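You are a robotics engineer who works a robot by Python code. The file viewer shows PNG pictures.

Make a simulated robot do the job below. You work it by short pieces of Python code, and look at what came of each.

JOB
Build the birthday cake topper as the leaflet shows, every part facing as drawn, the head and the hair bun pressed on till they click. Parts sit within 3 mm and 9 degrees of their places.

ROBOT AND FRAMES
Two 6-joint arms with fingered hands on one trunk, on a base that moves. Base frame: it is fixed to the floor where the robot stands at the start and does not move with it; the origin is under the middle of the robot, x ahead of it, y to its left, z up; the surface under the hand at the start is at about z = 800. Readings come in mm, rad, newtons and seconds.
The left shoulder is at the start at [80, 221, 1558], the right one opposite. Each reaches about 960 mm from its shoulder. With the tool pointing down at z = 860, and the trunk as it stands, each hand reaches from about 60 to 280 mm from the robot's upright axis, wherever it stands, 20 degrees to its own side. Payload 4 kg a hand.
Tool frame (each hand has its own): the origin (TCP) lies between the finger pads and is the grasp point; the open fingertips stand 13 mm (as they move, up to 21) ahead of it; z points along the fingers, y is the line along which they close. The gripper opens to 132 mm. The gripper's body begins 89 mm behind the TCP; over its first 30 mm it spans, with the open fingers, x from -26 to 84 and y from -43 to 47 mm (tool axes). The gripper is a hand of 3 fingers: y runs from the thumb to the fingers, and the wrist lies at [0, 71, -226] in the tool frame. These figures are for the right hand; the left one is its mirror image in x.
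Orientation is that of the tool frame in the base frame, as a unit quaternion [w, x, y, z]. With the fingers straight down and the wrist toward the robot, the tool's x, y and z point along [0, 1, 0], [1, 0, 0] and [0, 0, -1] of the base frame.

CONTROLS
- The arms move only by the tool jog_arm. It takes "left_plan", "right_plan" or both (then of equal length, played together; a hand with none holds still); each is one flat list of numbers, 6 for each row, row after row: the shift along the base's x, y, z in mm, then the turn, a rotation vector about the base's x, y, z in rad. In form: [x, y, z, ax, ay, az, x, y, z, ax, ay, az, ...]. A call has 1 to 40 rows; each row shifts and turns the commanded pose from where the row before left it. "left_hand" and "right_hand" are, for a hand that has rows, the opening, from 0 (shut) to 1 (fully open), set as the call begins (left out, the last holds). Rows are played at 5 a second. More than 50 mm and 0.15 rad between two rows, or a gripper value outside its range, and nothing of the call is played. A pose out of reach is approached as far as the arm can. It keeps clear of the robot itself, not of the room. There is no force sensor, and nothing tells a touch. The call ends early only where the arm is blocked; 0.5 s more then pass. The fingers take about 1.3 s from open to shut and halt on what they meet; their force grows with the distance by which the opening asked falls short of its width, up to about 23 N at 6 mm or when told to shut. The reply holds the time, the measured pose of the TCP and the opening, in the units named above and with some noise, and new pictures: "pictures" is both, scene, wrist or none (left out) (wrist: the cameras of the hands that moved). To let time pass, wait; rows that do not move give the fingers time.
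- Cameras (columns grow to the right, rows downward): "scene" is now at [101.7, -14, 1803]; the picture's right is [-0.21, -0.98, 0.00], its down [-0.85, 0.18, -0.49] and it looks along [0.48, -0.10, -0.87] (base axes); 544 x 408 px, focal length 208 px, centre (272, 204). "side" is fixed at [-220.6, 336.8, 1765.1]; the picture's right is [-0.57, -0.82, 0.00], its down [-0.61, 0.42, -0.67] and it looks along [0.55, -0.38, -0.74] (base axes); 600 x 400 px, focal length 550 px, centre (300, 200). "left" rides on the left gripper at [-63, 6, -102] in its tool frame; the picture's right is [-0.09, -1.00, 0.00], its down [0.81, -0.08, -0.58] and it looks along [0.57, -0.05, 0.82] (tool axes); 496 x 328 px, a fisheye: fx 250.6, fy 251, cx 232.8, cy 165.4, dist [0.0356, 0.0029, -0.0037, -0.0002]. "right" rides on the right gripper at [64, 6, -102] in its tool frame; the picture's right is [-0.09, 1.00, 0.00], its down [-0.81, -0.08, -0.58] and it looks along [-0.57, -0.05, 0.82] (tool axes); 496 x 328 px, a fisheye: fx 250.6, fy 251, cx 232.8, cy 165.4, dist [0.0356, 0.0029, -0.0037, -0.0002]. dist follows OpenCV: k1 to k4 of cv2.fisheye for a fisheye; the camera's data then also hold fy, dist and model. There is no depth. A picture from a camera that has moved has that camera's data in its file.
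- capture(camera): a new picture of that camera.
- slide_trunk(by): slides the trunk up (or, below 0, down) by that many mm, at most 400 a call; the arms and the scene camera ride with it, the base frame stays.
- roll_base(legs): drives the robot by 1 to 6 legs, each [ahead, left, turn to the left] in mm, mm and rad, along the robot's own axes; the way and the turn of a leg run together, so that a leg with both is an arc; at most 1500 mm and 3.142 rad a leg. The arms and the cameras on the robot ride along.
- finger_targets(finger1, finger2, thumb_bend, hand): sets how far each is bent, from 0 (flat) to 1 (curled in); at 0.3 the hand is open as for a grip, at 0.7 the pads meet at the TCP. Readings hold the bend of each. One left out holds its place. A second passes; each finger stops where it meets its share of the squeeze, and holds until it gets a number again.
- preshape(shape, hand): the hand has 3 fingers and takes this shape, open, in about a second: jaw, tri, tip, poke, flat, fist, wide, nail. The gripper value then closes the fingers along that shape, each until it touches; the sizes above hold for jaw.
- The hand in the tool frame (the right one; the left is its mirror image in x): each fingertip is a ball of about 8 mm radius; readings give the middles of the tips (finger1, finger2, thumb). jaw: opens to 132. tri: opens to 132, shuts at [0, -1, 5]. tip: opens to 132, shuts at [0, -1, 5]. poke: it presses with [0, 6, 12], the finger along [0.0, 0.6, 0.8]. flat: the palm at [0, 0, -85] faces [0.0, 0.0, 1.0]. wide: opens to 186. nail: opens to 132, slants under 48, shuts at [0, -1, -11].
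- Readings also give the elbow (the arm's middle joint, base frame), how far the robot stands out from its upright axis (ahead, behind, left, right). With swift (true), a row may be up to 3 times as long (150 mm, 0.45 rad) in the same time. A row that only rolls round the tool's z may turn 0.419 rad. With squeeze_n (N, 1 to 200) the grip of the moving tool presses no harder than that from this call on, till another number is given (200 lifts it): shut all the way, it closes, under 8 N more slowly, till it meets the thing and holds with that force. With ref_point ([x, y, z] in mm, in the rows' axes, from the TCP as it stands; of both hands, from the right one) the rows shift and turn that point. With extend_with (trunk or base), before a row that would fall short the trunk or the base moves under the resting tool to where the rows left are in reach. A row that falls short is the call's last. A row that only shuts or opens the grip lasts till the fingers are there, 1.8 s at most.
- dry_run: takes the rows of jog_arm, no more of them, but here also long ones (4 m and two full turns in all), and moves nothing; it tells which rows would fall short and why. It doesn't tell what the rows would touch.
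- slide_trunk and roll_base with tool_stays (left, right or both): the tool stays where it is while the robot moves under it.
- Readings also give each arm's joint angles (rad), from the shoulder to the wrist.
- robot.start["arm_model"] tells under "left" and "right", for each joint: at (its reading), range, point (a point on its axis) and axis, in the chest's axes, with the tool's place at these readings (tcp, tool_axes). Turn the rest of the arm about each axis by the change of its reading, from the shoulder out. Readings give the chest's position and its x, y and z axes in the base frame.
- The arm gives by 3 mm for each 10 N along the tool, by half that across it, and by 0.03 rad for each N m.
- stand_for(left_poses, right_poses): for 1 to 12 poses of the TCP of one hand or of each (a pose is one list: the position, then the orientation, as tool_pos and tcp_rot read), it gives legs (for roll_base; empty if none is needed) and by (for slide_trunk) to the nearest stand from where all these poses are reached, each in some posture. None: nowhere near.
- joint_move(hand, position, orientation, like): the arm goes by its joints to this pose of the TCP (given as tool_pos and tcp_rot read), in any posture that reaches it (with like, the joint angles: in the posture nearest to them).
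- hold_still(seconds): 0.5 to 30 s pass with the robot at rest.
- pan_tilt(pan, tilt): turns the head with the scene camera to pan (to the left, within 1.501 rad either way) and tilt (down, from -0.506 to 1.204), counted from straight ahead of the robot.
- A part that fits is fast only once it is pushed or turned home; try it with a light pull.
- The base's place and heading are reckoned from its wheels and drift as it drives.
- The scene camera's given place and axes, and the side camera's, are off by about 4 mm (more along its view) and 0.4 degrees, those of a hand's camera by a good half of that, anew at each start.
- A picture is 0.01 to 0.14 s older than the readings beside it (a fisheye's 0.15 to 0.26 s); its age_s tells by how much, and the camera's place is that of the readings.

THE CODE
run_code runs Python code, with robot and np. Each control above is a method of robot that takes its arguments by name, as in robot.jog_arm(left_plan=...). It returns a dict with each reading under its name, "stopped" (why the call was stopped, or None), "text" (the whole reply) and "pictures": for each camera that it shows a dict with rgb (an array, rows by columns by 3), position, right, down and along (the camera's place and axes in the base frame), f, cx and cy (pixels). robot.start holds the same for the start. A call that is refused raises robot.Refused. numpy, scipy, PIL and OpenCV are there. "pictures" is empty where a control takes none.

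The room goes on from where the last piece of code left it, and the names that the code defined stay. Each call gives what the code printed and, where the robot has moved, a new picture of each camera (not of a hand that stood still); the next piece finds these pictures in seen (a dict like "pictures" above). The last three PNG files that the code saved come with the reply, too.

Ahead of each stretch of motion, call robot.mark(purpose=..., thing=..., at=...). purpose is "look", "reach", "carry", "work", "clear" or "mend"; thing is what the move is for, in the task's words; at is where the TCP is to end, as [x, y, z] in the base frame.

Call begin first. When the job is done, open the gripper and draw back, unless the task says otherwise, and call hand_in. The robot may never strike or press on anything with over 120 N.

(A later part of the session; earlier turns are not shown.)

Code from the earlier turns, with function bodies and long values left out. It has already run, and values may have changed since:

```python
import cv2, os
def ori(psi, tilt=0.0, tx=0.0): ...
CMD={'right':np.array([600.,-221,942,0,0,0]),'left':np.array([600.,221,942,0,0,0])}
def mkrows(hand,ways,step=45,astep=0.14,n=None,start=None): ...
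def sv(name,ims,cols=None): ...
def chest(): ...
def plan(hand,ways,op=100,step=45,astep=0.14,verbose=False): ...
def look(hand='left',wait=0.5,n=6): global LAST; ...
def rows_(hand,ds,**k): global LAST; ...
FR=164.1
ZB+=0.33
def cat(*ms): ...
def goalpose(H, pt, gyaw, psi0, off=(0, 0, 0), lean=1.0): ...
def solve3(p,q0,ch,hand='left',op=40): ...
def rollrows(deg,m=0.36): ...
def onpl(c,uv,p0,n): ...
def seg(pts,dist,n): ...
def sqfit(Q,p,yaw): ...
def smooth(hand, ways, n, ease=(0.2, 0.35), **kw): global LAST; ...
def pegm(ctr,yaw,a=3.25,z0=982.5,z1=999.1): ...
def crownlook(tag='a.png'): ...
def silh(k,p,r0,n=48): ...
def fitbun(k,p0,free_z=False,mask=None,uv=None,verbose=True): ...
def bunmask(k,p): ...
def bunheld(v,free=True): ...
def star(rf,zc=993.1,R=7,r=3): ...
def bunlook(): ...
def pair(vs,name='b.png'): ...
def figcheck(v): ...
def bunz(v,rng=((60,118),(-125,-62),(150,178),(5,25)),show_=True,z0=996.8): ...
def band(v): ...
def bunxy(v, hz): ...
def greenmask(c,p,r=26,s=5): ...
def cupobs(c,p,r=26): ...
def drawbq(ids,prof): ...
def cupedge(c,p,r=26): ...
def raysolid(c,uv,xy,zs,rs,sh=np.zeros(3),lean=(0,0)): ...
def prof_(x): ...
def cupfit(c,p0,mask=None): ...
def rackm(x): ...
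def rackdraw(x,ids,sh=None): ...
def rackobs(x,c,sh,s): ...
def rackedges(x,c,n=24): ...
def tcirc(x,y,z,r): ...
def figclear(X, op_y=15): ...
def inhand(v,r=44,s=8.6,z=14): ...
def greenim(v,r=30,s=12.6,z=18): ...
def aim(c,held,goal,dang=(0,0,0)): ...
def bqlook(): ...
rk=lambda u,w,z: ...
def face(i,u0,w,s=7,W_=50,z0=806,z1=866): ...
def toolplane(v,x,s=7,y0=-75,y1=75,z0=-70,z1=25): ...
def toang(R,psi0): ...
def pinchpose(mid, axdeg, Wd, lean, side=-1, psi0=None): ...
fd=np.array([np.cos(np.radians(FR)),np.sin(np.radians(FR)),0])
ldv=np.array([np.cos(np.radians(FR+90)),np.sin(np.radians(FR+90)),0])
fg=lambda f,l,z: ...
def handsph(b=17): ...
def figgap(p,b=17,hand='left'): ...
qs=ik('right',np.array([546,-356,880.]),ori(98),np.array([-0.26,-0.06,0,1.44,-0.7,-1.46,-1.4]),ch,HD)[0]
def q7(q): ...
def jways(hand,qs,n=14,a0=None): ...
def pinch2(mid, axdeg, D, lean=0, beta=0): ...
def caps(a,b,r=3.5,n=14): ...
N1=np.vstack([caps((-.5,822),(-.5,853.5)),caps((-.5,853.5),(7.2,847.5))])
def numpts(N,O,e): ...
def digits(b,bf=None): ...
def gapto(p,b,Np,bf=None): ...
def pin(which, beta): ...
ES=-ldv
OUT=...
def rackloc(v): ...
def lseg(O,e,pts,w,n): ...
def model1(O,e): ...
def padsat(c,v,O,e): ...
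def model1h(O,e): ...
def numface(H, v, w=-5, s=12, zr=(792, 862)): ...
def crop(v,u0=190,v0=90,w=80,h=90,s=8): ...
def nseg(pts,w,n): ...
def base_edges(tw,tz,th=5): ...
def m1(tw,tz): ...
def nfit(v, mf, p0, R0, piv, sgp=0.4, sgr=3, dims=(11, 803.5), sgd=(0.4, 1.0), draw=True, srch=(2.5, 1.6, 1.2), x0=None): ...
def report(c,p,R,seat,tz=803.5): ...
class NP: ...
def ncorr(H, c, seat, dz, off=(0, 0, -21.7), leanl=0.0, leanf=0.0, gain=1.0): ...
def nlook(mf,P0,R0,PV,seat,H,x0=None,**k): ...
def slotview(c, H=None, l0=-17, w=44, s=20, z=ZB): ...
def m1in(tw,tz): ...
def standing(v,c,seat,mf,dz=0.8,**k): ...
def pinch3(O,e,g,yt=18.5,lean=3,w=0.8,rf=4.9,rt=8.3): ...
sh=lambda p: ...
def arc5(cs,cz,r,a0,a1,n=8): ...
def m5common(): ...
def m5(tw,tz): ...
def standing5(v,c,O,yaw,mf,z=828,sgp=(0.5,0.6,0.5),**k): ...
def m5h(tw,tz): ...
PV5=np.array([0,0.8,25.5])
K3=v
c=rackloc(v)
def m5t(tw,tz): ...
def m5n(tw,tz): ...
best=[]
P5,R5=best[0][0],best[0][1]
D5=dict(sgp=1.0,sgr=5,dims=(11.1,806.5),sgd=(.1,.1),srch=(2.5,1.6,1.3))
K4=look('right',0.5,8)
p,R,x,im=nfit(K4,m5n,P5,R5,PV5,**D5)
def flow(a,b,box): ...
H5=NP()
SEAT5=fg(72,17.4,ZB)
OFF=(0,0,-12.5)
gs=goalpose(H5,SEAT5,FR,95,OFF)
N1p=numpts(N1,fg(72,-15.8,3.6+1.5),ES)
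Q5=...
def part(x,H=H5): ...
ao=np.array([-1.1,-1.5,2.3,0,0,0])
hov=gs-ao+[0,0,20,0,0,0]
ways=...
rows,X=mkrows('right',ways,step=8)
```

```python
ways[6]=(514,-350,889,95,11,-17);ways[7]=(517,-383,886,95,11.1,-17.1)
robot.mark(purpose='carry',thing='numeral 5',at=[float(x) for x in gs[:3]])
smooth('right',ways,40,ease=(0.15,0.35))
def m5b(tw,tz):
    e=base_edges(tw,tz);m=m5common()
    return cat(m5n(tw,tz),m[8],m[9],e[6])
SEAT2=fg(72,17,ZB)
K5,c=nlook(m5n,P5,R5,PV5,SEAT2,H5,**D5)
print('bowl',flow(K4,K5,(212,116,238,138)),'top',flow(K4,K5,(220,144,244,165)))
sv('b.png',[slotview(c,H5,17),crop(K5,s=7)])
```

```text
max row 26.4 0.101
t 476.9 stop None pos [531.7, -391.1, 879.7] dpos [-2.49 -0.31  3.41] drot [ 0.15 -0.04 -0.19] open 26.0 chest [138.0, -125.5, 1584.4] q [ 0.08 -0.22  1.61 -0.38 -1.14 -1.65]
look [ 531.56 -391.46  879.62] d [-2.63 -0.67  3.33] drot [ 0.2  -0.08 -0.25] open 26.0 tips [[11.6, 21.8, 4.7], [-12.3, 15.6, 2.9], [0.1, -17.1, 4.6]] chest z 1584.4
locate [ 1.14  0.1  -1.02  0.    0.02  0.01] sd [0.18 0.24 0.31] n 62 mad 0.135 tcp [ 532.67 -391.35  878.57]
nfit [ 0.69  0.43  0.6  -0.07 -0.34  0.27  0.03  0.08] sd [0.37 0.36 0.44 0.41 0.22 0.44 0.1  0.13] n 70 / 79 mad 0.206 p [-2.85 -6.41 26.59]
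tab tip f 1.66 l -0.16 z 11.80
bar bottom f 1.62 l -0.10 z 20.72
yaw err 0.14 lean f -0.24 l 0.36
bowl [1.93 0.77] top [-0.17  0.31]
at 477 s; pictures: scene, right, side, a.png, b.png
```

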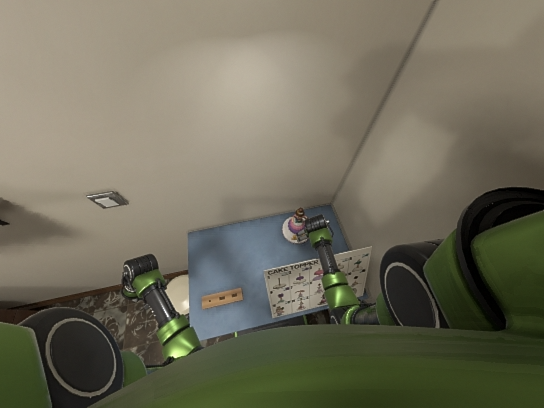

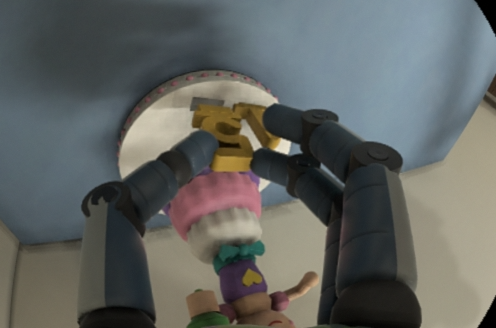

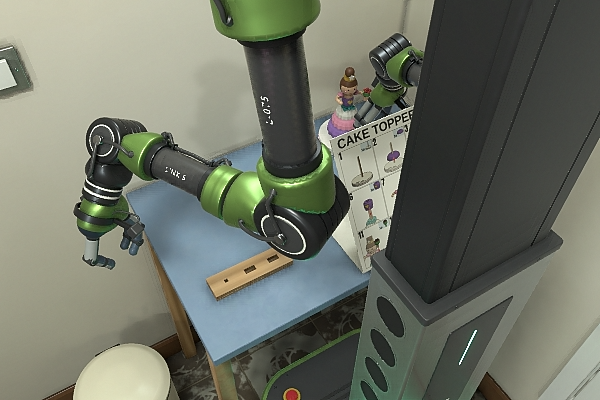

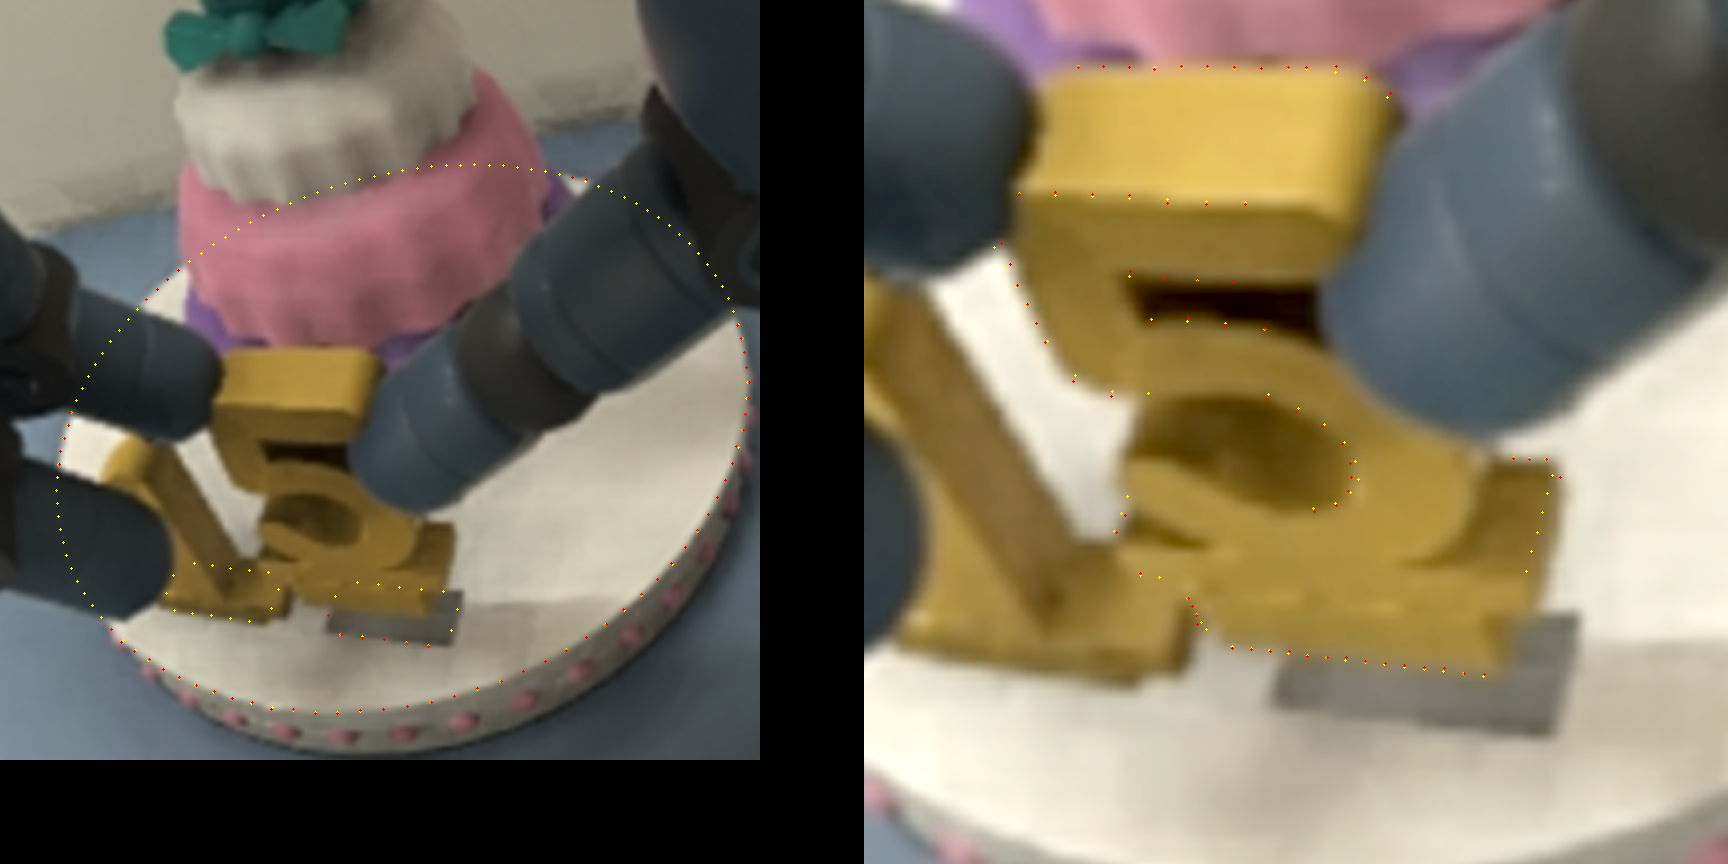

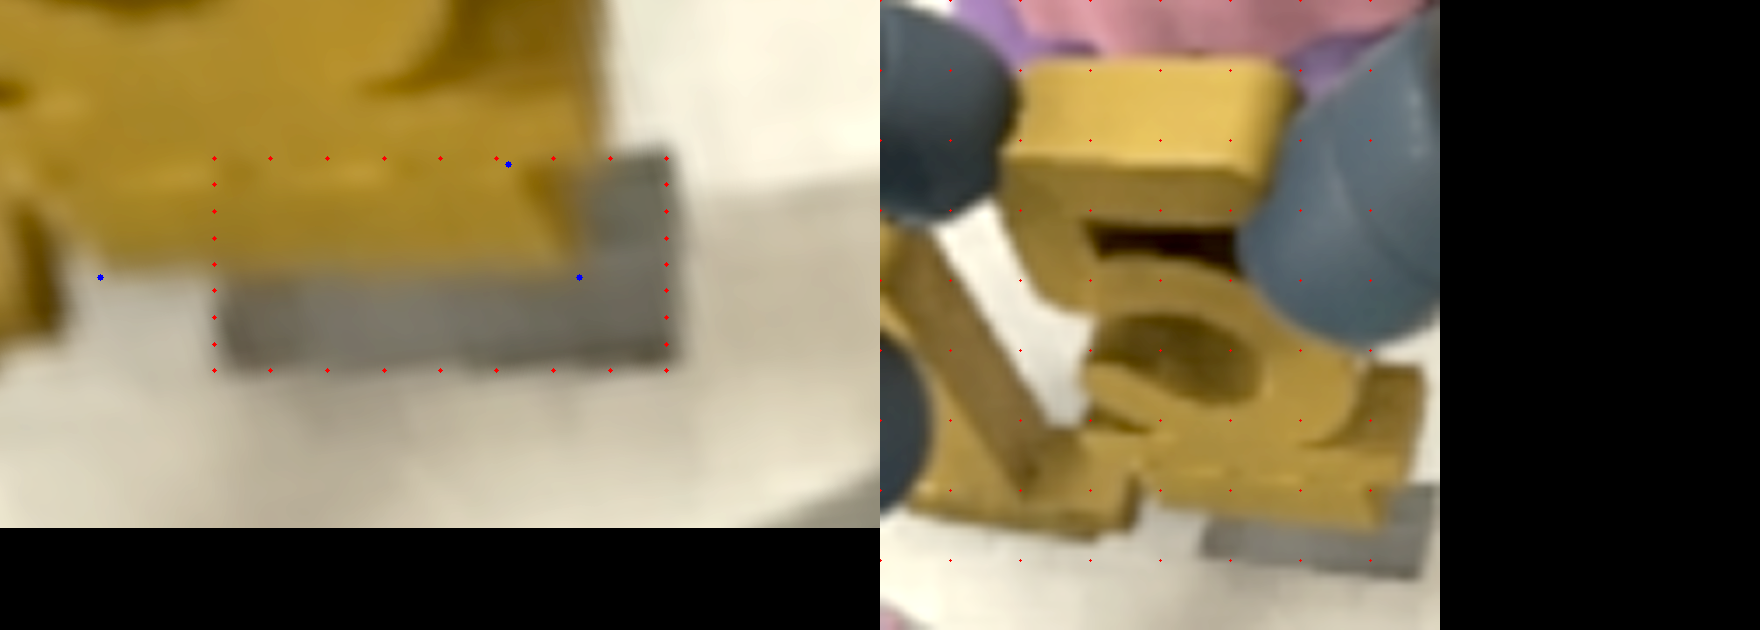

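```python
d=-1.6*fd+0.7*ldv+[0,0,-9.2]
smooth('right',[CMD['right']+np.r_[d,0,0,0]],4)
D5=dict(sgp=0.5,sgr=3,dims=(11.1,806.5),sgd=(.1,.1),srch=(1.5,1.2))
K6,c=nlook(m5n,P5,R5,PV5,SEAT2,H5,x0=H5.x,**D5)
sv('b.png',[slotview(c,H5,17),crop(K6,s=7)])
```

```text
max row 2.8 0.0
t 478.5 stop None pos [533.8, -391.5, 871.1] dpos [-1.73  0.4   4.01] drot [ 0.15 -0.04 -0.19] open 26.0 chest [138.0, -125.5, 1584.4] q [ 0.08 -0.21  1.58 -0.38 -1.11 -1.64]
look [ 533.19 -391.87  871.08] d [-2.35  0.03  3.99] drot [ 0.15 -0.04 -0.28] open 26.0 tips [[11.6, 21.8, 4.7], [-12.3, 15.6, 2.9], [0.1, -17.1, 4.6]] chest z 1584.4
locate [ 0.97 -1.05 -0.82  0.01  0.04 -0.02] sd [0.18 0.25 0.33] n 61 mad 0.13 tcp [ 534.11 -392.93  870.21]
nfit [ 0.5  -0.13  0.43  1.17 -0.53 -0.58 -0.04  0.05] sd [0.31 0.29 0.36 0.36 0.2  0.43 0.11 0.11] n 69 / 79 mad 0.178 p [-2.92 -6.5  26.77]
tab tip f -0.16 l 1.47 z 3.22
bar bottom f -0.23 l 1.33 z 12.17
yaw err -0.77 lean f -0.49 l -0.93
at 479 s; pictures: scene, right, side, a.png, b.png
```

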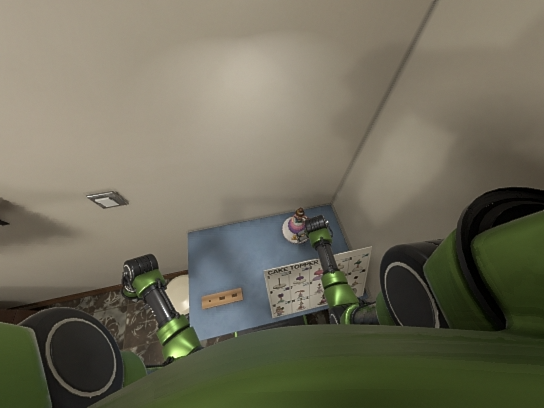

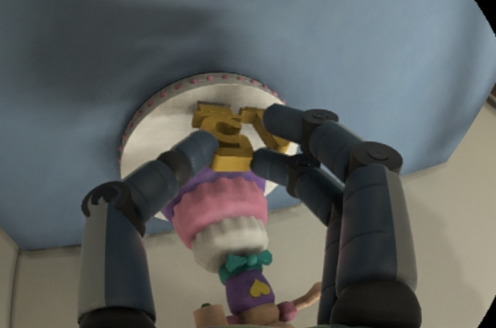

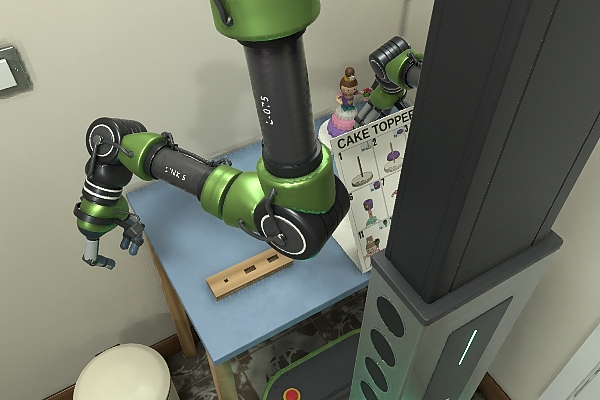

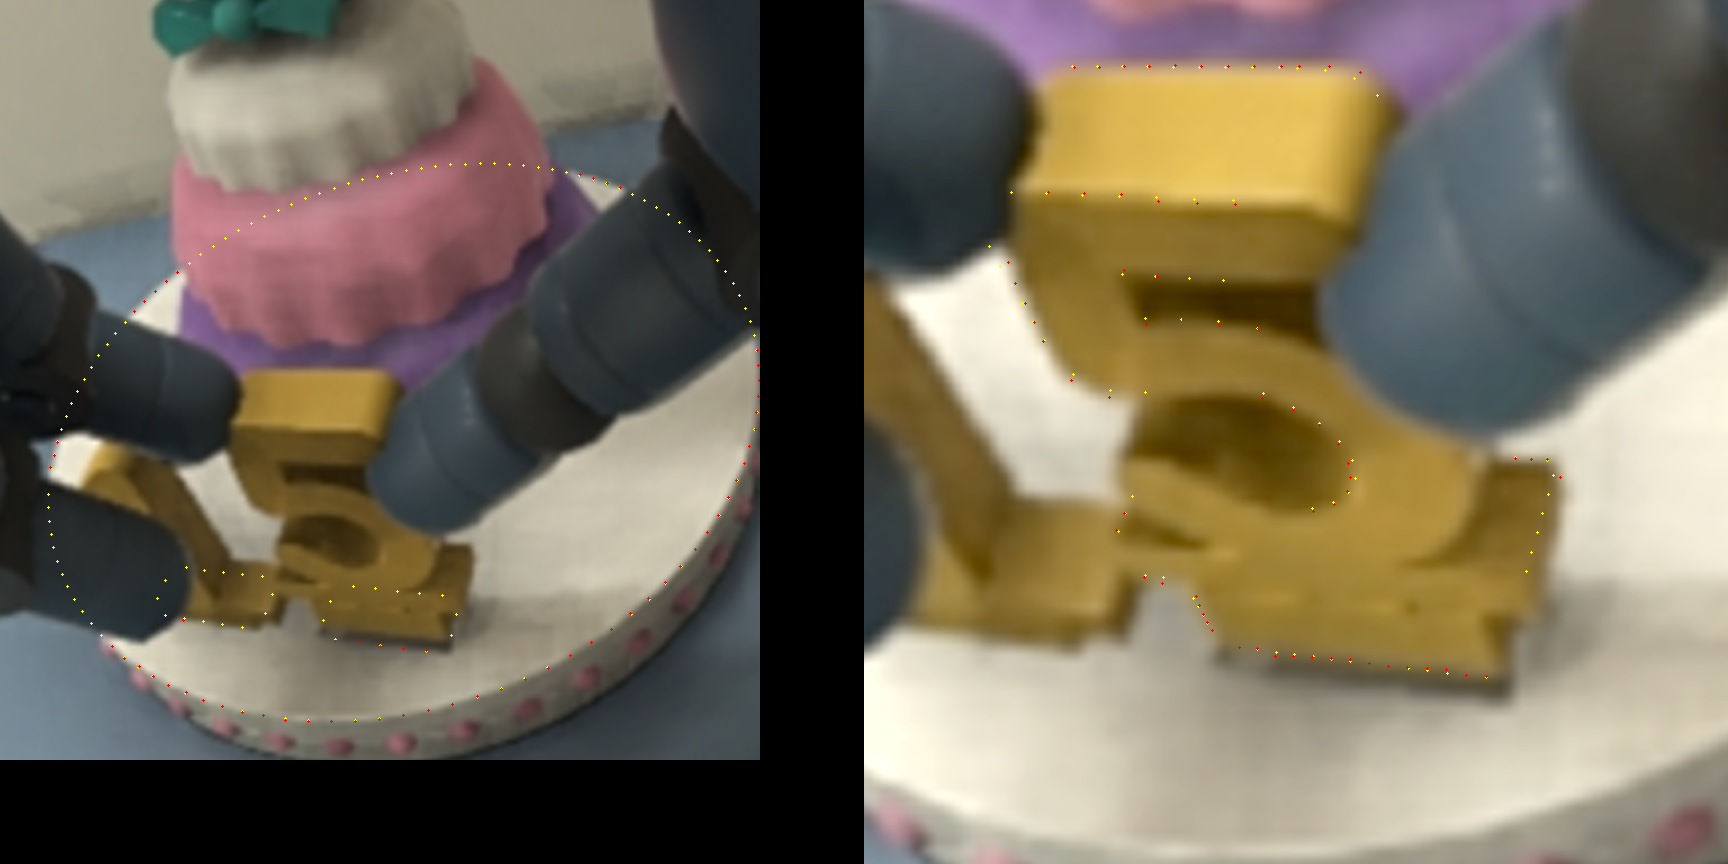

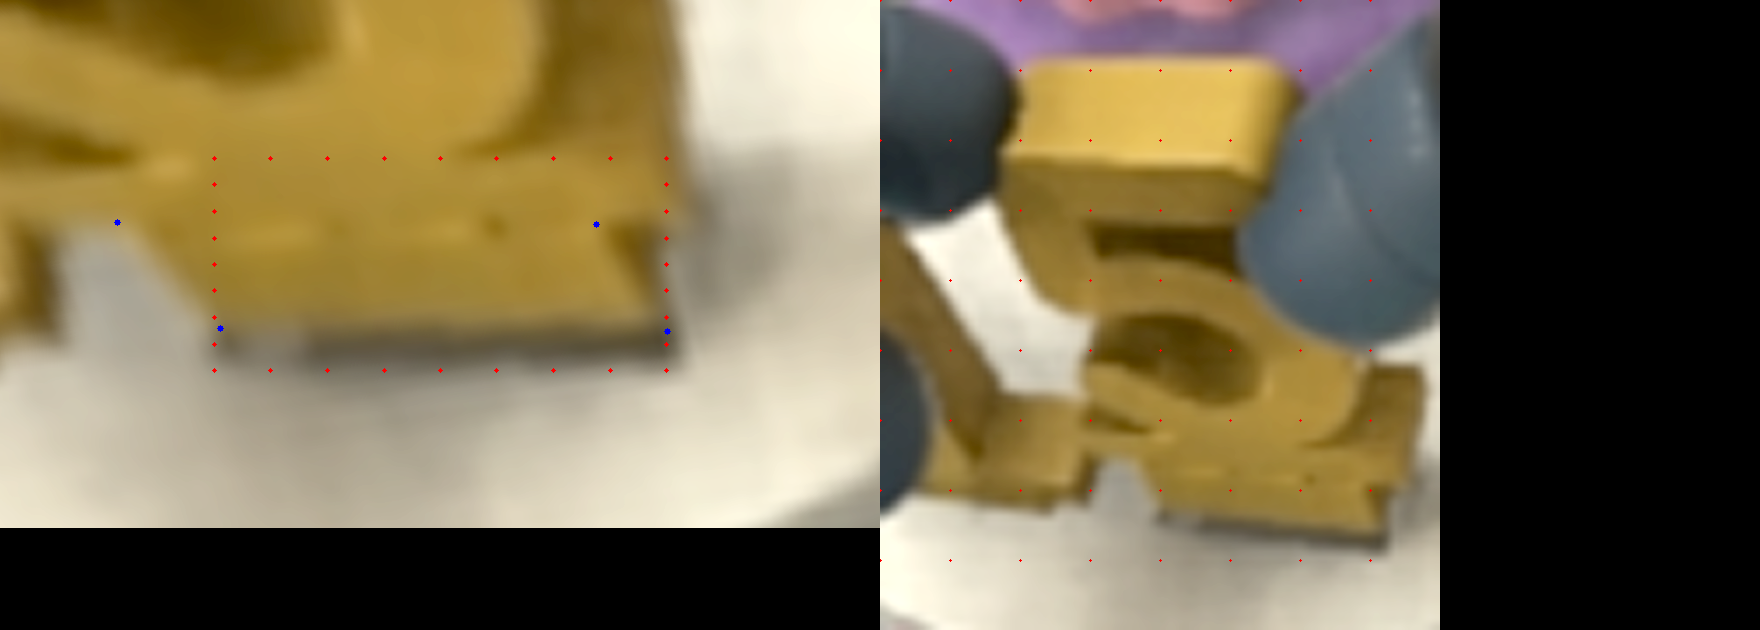

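```python
d=-0.1*fd-0.8*ldv+[0,0,-2.0]
rows_('right',[tuple(d)])
K7,c=nlook(m5n,P5,R5,PV5,SEAT2,H5,x0=H5.x,**D5)
sv('b.png',[slotview(c,H5,17),crop(K7,s=7)])
```

```text
t 479.5 stop None pos [532.9, -391.4, 870.4] dpos [-2.95 -0.24  5.31] drot [ 0.18 -0.12 -0.43] open 26.0 chest [138.0, -125.5, 1584.4] q [ 0.08 -0.21  1.57 -0.38 -1.11 -1.63]
look [ 532.85 -391.55  869.7 ] d [-2.99 -0.39  4.61] drot [ 0.21 -0.12 -0.31] open 26.0 tips [[11.6, 21.8, 4.7], [-12.3, 15.6, 2.9], [0.1, -17.1, 4.6]] chest z 1584.4
locate [ 1.6  -0.02 -1.47  0.02  0.03 -0.02] sd [0.17 0.25 0.33] n 57 mad 0.159 tcp [ 534.42 -391.57  868.2 ]
nfit [ 0.57 -0.14  0.5   1.49 -0.52 -1.26 -0.04  0.02] sd [0.3  0.27 0.36 0.36 0.21 0.45 0.1  0.1 ] n 62 / 79 mad 0.182 p [-2.83 -6.58 26.65]
tab tip f -0.09 l 0.26 z 1.27
bar bottom f -0.15 l 0.08 z 10.25
yaw err -1.48 lean f -0.43 l -1.16
at 480 s; pictures: scene, side, a.png, b.png
```

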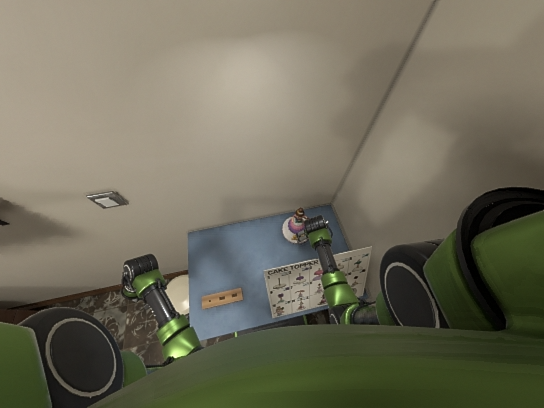

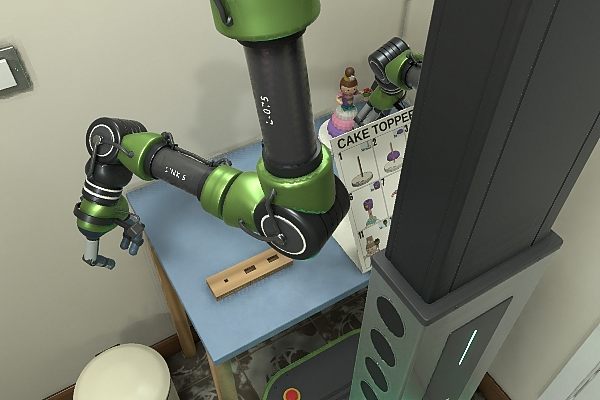

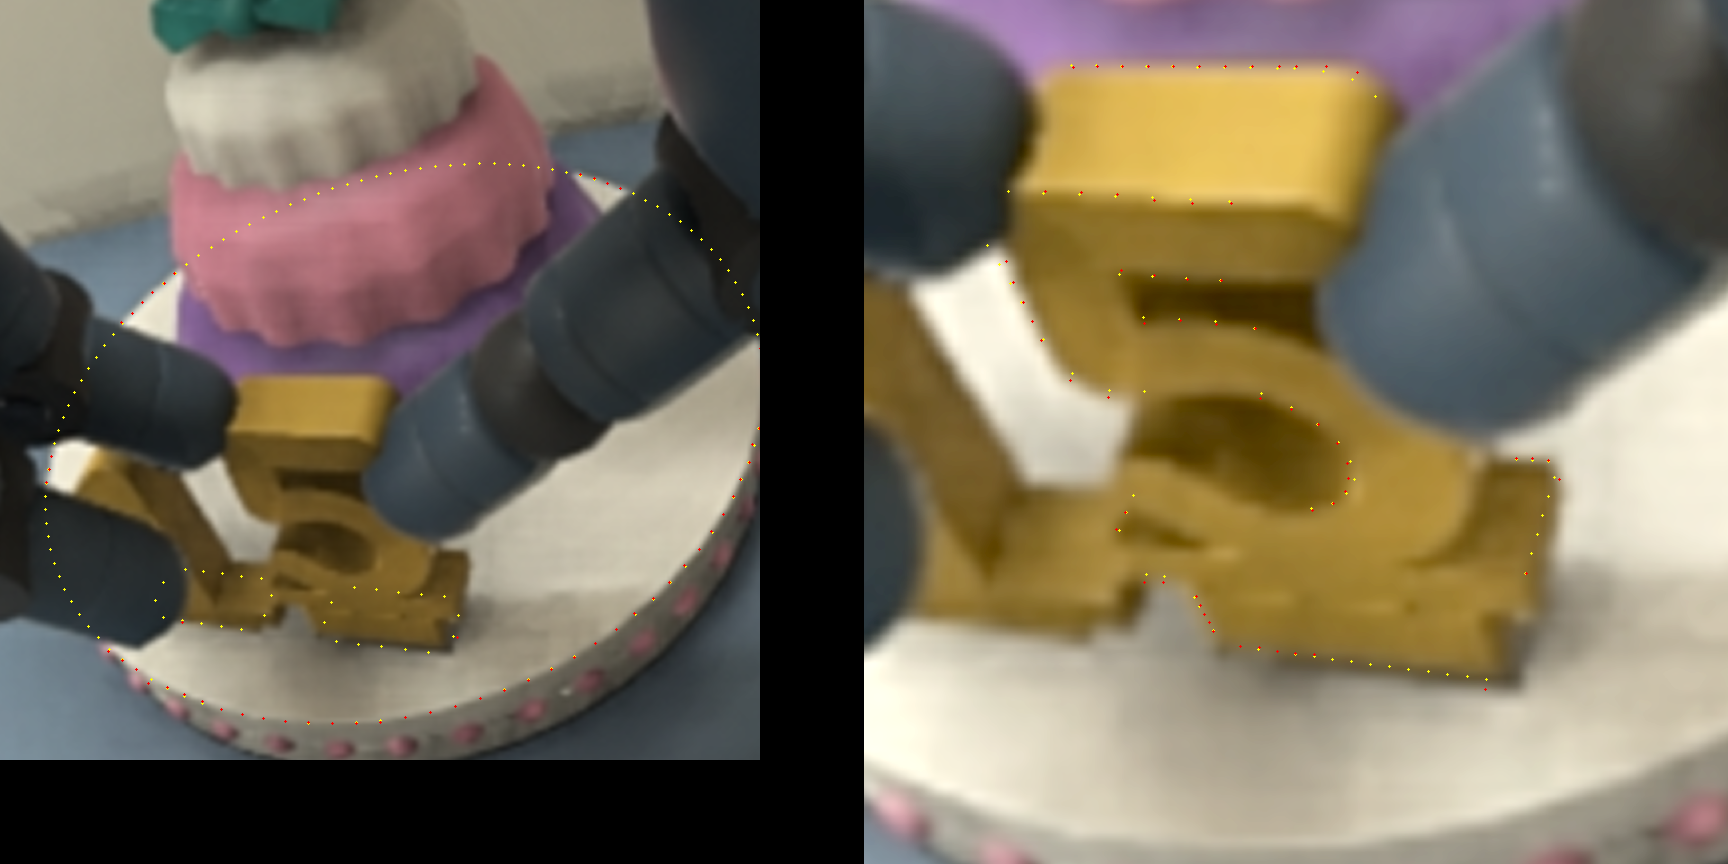

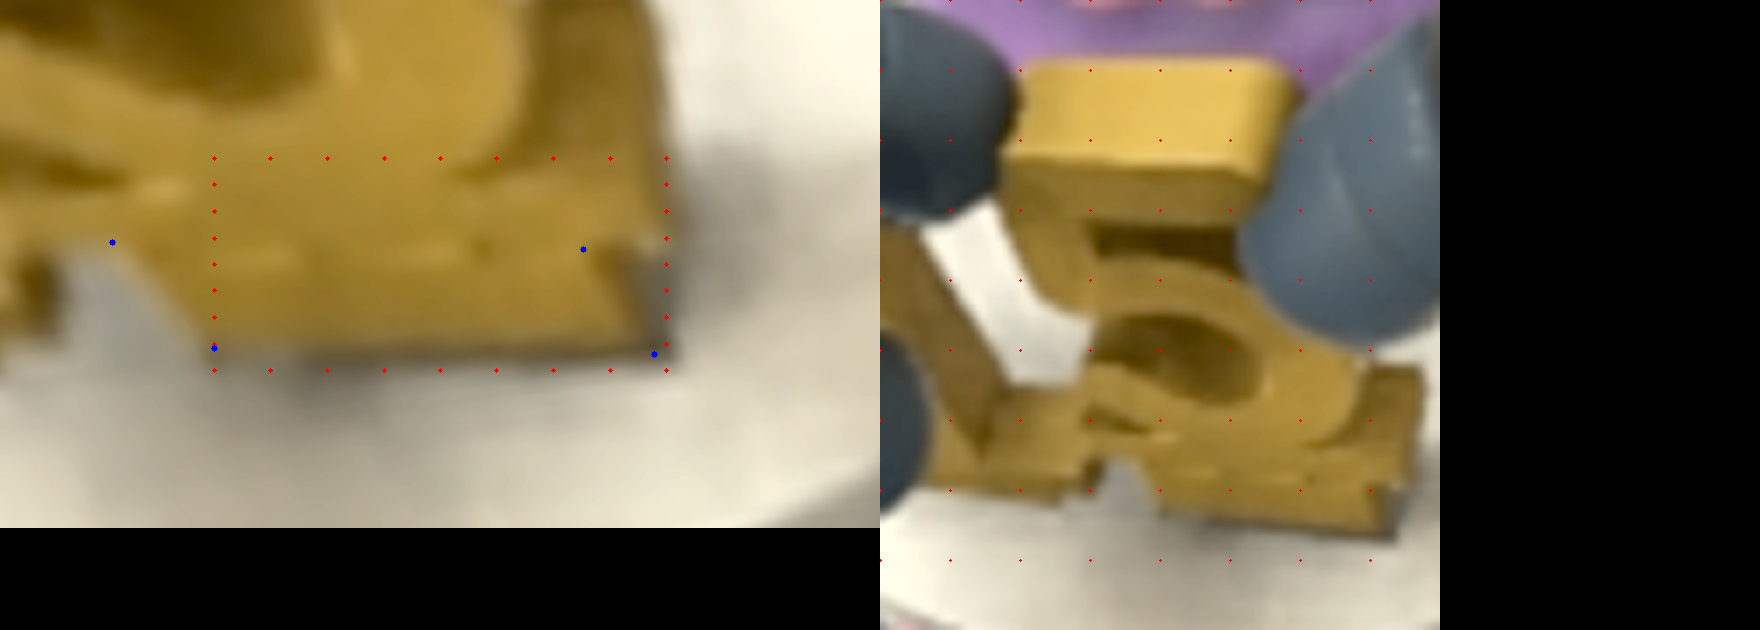

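```python
d=0.35*ldv
rows_('right',[tuple(d+[0,0,-0.8]),(0,0,-1.3),(0,0,-1.3)])
def m5in(tw,tz):
    e=base_edges(tw,tz);m=m5common()
    return cat(*m[:3],nseg([(2.5,850),(-4,850)],-5,4),nseg([(2.5,846),(-2.3,846.1),(-4.7,845.7)],-5,4),m[6],nseg([(7,857),(-7,857)],-5,7),e[7],nseg([(-14,819.5),(-10.5,819.5)],-5,4),nseg([(-12.2,826.5),(-13.4,830.1),(-13.7,833)],-5,4),
               nseg([(-14.3,819.5),(-12,819.5)],5,3),nseg([(-3,839.2),(-5.3,837.4),(-6.6,835.1),(-6.9,832.7),(-6.5,830.3),(-4.8,828),(-2.4,826.7)],-5,9),nseg([(-7.6,857),(-10,856.7),(-11.2,856),(-11.9,854.8)],5,4))
K8,c=nlook(m5in,P5,R5,PV5,SEAT2,H5,x0=H5.x,**D5)
print('bowl',flow(K7,K8,(205,116,232,138)),'top',flow(K7,K8,(220,144,244,165)))
sv('b.png',[slotview(c,H5,17),crop(K8,s=7)])
```

```text
t 481.0 stop None pos [533.1, -392.3, 865.6] dpos [-2.65 -0.8   3.91] drot [ 0.17 -0.13 -0.32] open 25.7 chest [138.0, -125.5, 1584.4] q [ 0.08 -0.2   1.55 -0.39 -1.1  -1.63]
look [ 532.86 -393.01  865.04] d [-2.89 -1.51  3.35] drot [ 0.17 -0.11 -0.36] open 25.7 tips [[11.6, 21.8, 4.7], [-12.3, 15.6, 2.9], [0.1, -17.1, 4.6]] chest z 1584.4
locate [ 1.67  0.41 -0.74  0.03  0.04  0.  ] sd [0.18 0.25 0.36] n 50 mad 0.185 tcp [ 534.48 -392.55  864.27]
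nfit [ 0.49  0.51  0.43 -0.27 -1.01  1.69  0.    0.  ] sd [0.33 0.37 0.38 0.71 0.27 0.69 0.1  0.1 ] n 60 / 65 mad 0.253 p [-2.7  -6.42 26.74]
tab tip f -0.05 l 0.44 z -2.74
bar bottom f -0.20 l 0.52 z 6.26
yaw err 1.45 lean f -0.90 l 0.55
bowl [-0.1  -0.13] top [-0.09  0.14]
at 482 s; pictures: scene, right, side, a.png, b.png
```

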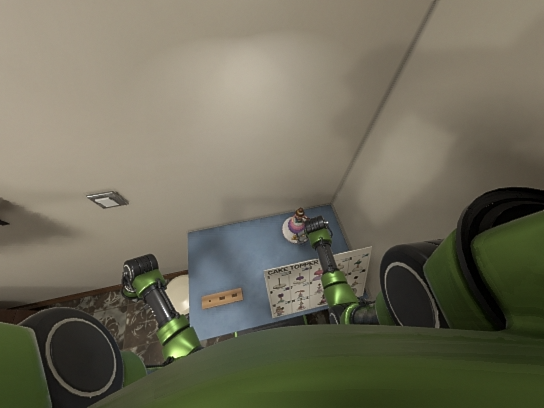

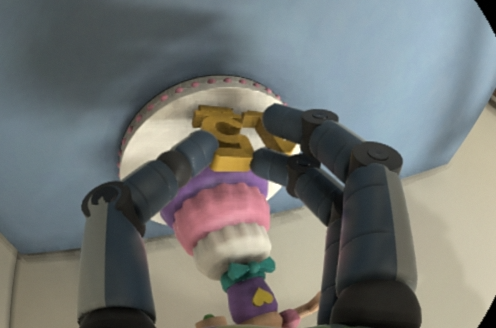

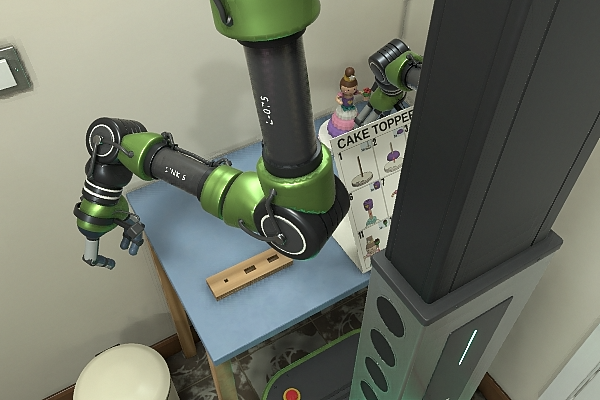

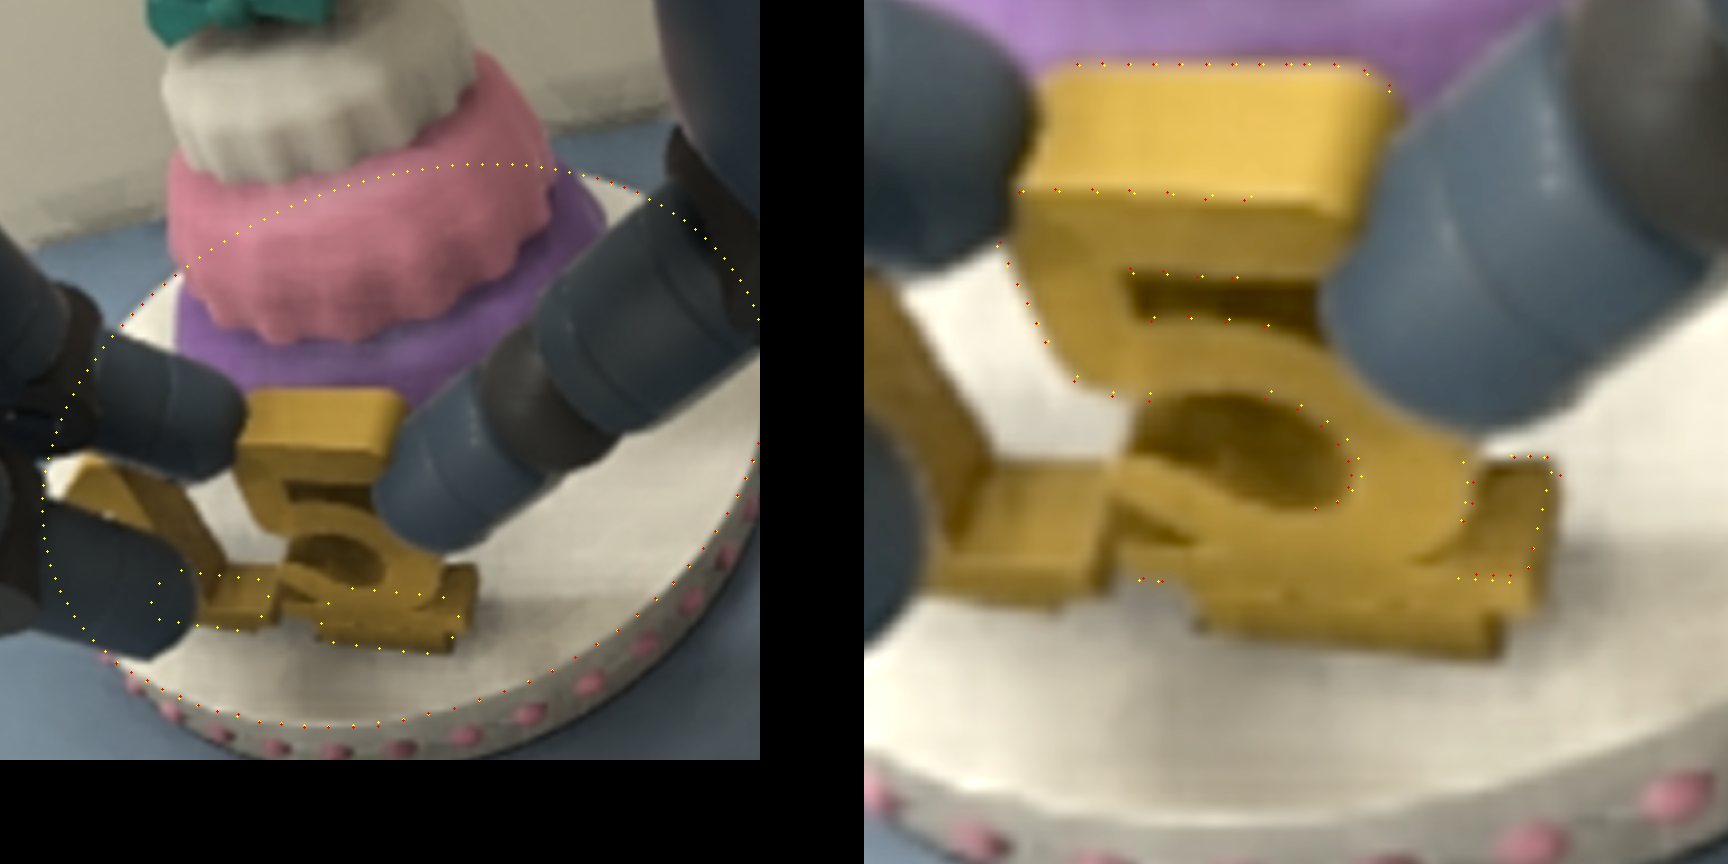

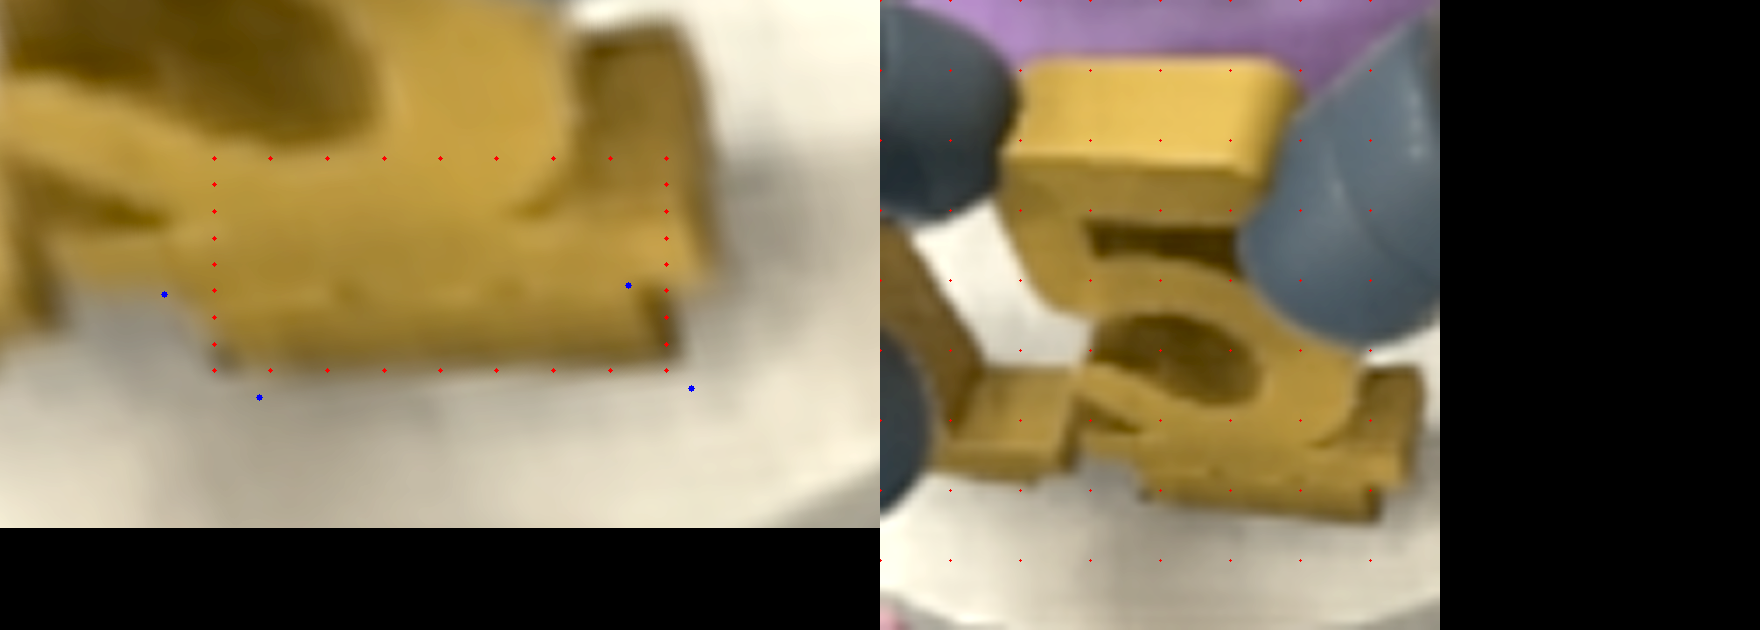

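```python
rows_('right',[(0,0,-1.5),(0,0,-1.5),(0,0,-1.3),(0,0,-1.0)])
K9,c=nlook(m5in,P5,R5,PV5,SEAT2,H5,x0=H5.x,**D5)
print('bowl',flow(K8,K9,(205,116,232,138)),'top',flow(K8,K9,(220,144,244,165)))
sv('b.png',[slotview(c,H5,17),slotview(c,None,-10)])
```

```text
t 482.9 stop None pos [532.4, -391.7, 860.1] dpos [-3.35 -0.2   3.71] drot [ 0.17 -0.13 -0.32] open 26.0 chest [138.0, -125.5, 1584.4] q [ 0.08 -0.2   1.53 -0.39 -1.08 -1.62]
look [ 531.98 -392.13  859.75] d [-3.77 -0.63  3.36] drot [ 0.09 -0.16 -0.3 ] open 26.0 tips [[11.6, 21.8, 4.7], [-12.3, 15.6, 2.9], [0.1, -17.1, 4.6]] chest z 1584.4
locate [ 2.5   0.28 -0.7   0.04  0.05  0.  ] sd [0.19 0.25 0.39] n 47 mad 0.189 tcp [ 534.41 -391.79  859.  ]
nfit [ 0.86  0.81  0.88 -0.42 -0.9   1.21  0.    0.  ] sd [0.37 0.38 0.43 0.64 0.31 0.64 0.1  0.1 ] n 62 / 65 mad 0.24 p [-2.43 -6.36 26.21]
tab tip f 0.44 l -0.05 z -7.55
bar bottom f 0.32 l 0.05 z 1.45
yaw err 1.02 lean f -0.73 l 0.64
bowl [0.02 0.26] top [-0.35 -0.08]
at 483 s; pictures: scene, right, side, a.png, b.png
```

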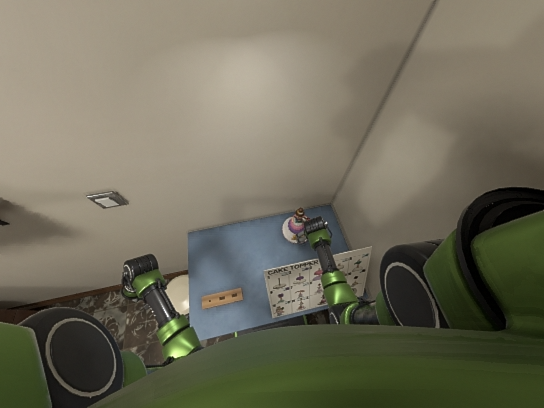

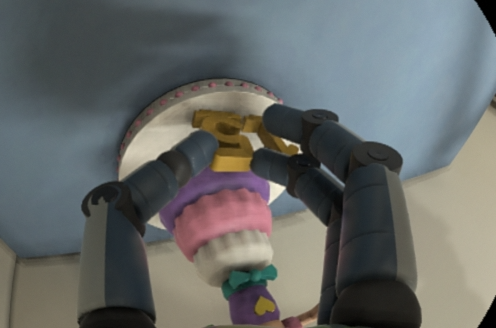

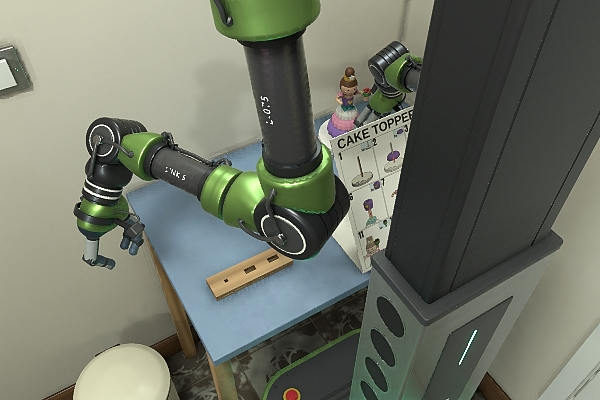

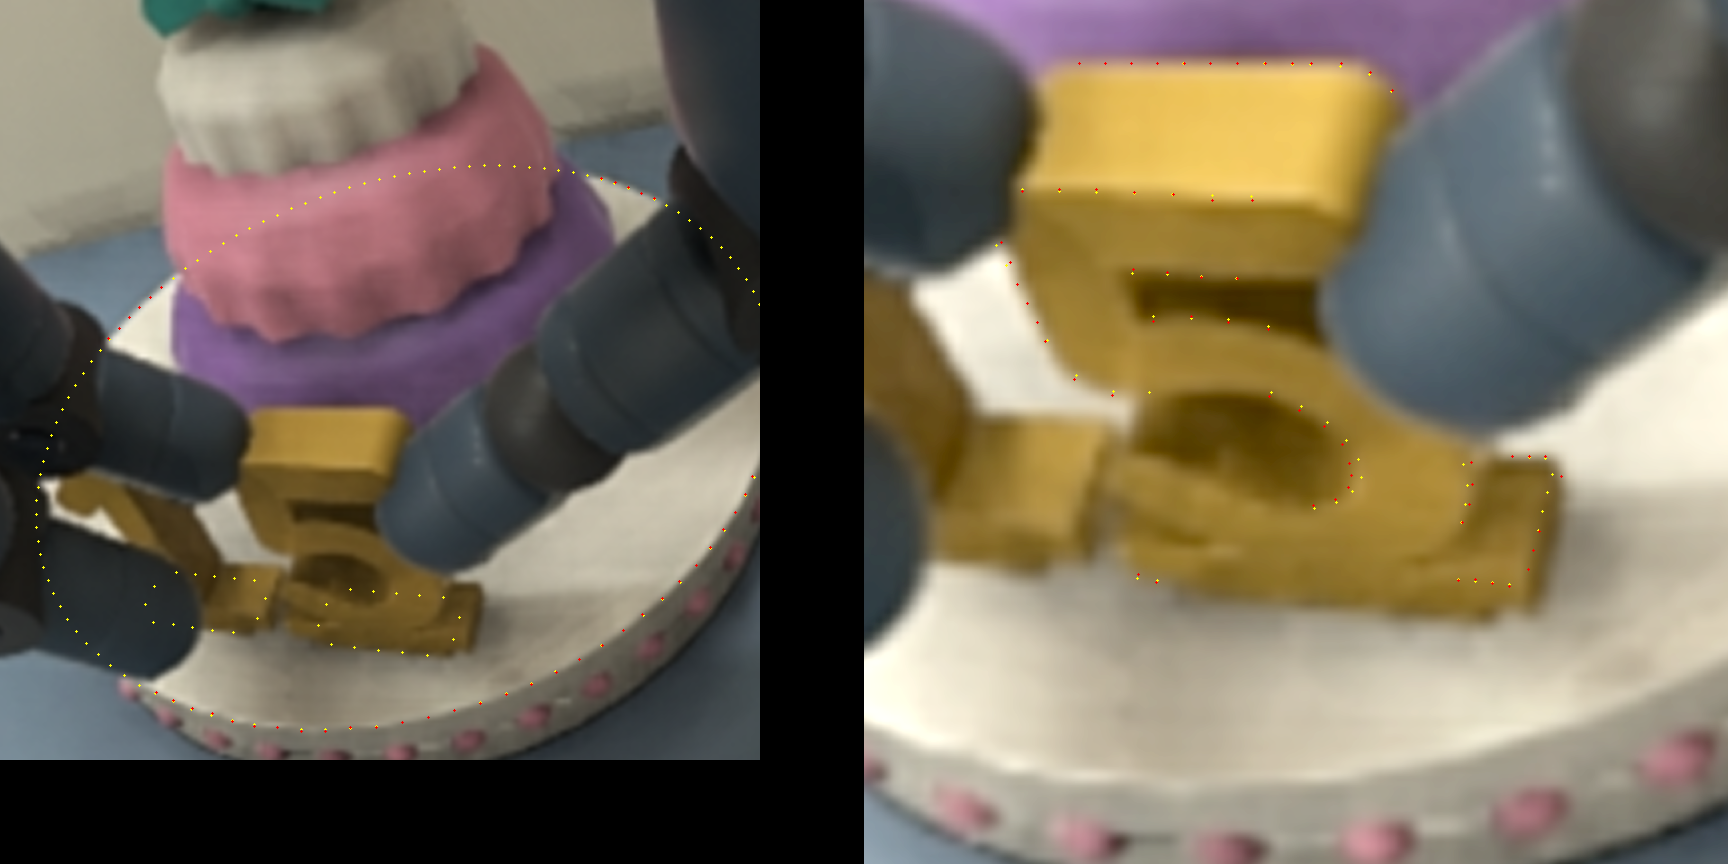

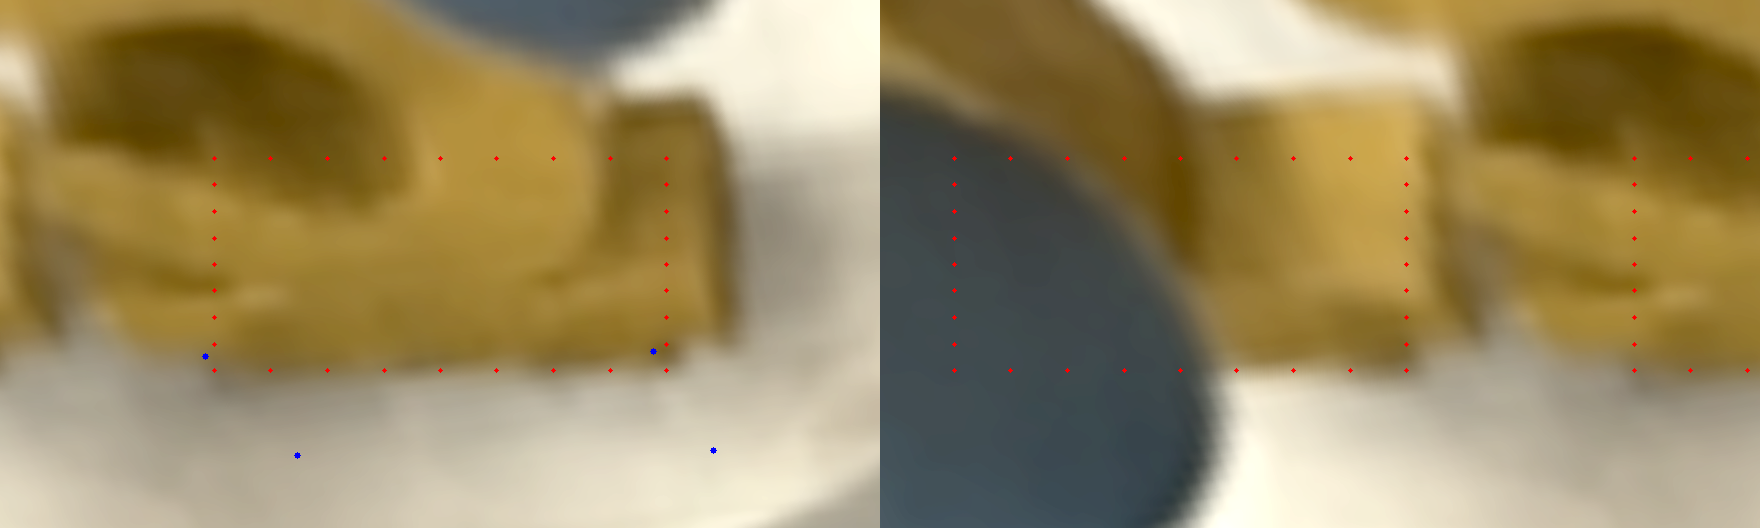

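```python
rows_('right',[(0,0,-1.0),(0,0,-1.0)])
K10,c=nlook(m5in,P5,R5,PV5,SEAT2,H5,x0=H5.x,**D5)
print('bowl',flow(K9,K10,(205,116,232,138)),'top',flow(K9,K10,(220,144,244,165)))
sv('b.png',[slotview(c,H5,17),slotview(c,None,-10)])
```

```text
t 484.4 stop None pos [532.9, -391.1, 859.5] dpos [-2.85  0.4   5.11] drot [ 0.06 -0.25 -0.35] open 30.6 chest [137.8, -125.3, 1584.3] q [ 0.08 -0.2   1.53 -0.39 -1.08 -1.62]
look [ 532.6  -391.33  858.97] d [-3.15  0.16  4.58] drot [ 0.1  -0.12 -0.32] open 32.3 tips [[11.6, 21.8, 4.7], [-12.4, 10.8, 0.9], [-0.2, -23.3, 5.1]] chest z 1584.2
locate [ 1.72  0.03 -1.21  0.04  0.05 -0.  ] sd [0.18 0.25 0.41] n 46 mad 0.17 tcp [ 534.25 -391.25  857.71]
nfit [ 0.41 -0.01 -0.17 -1.39  0.51  3.47  0.    0.  ] sd [0.31 0.32 0.39 0.61 0.39 0.62 0.1  0.1 ] n 30 / 65 mad 0.284 p [-3.61 -5.96 27.68]
tab tip f -0.76 l -2.15 z -9.87
bar bottom f -0.67 l -1.90 z -0.87
yaw err 3.25 lean f 0.59 l 1.63
bowl [-4.81  3.24] top [-7.24  4.41]
at 485 s; pictures: scene, right, side, a.png, b.png
```

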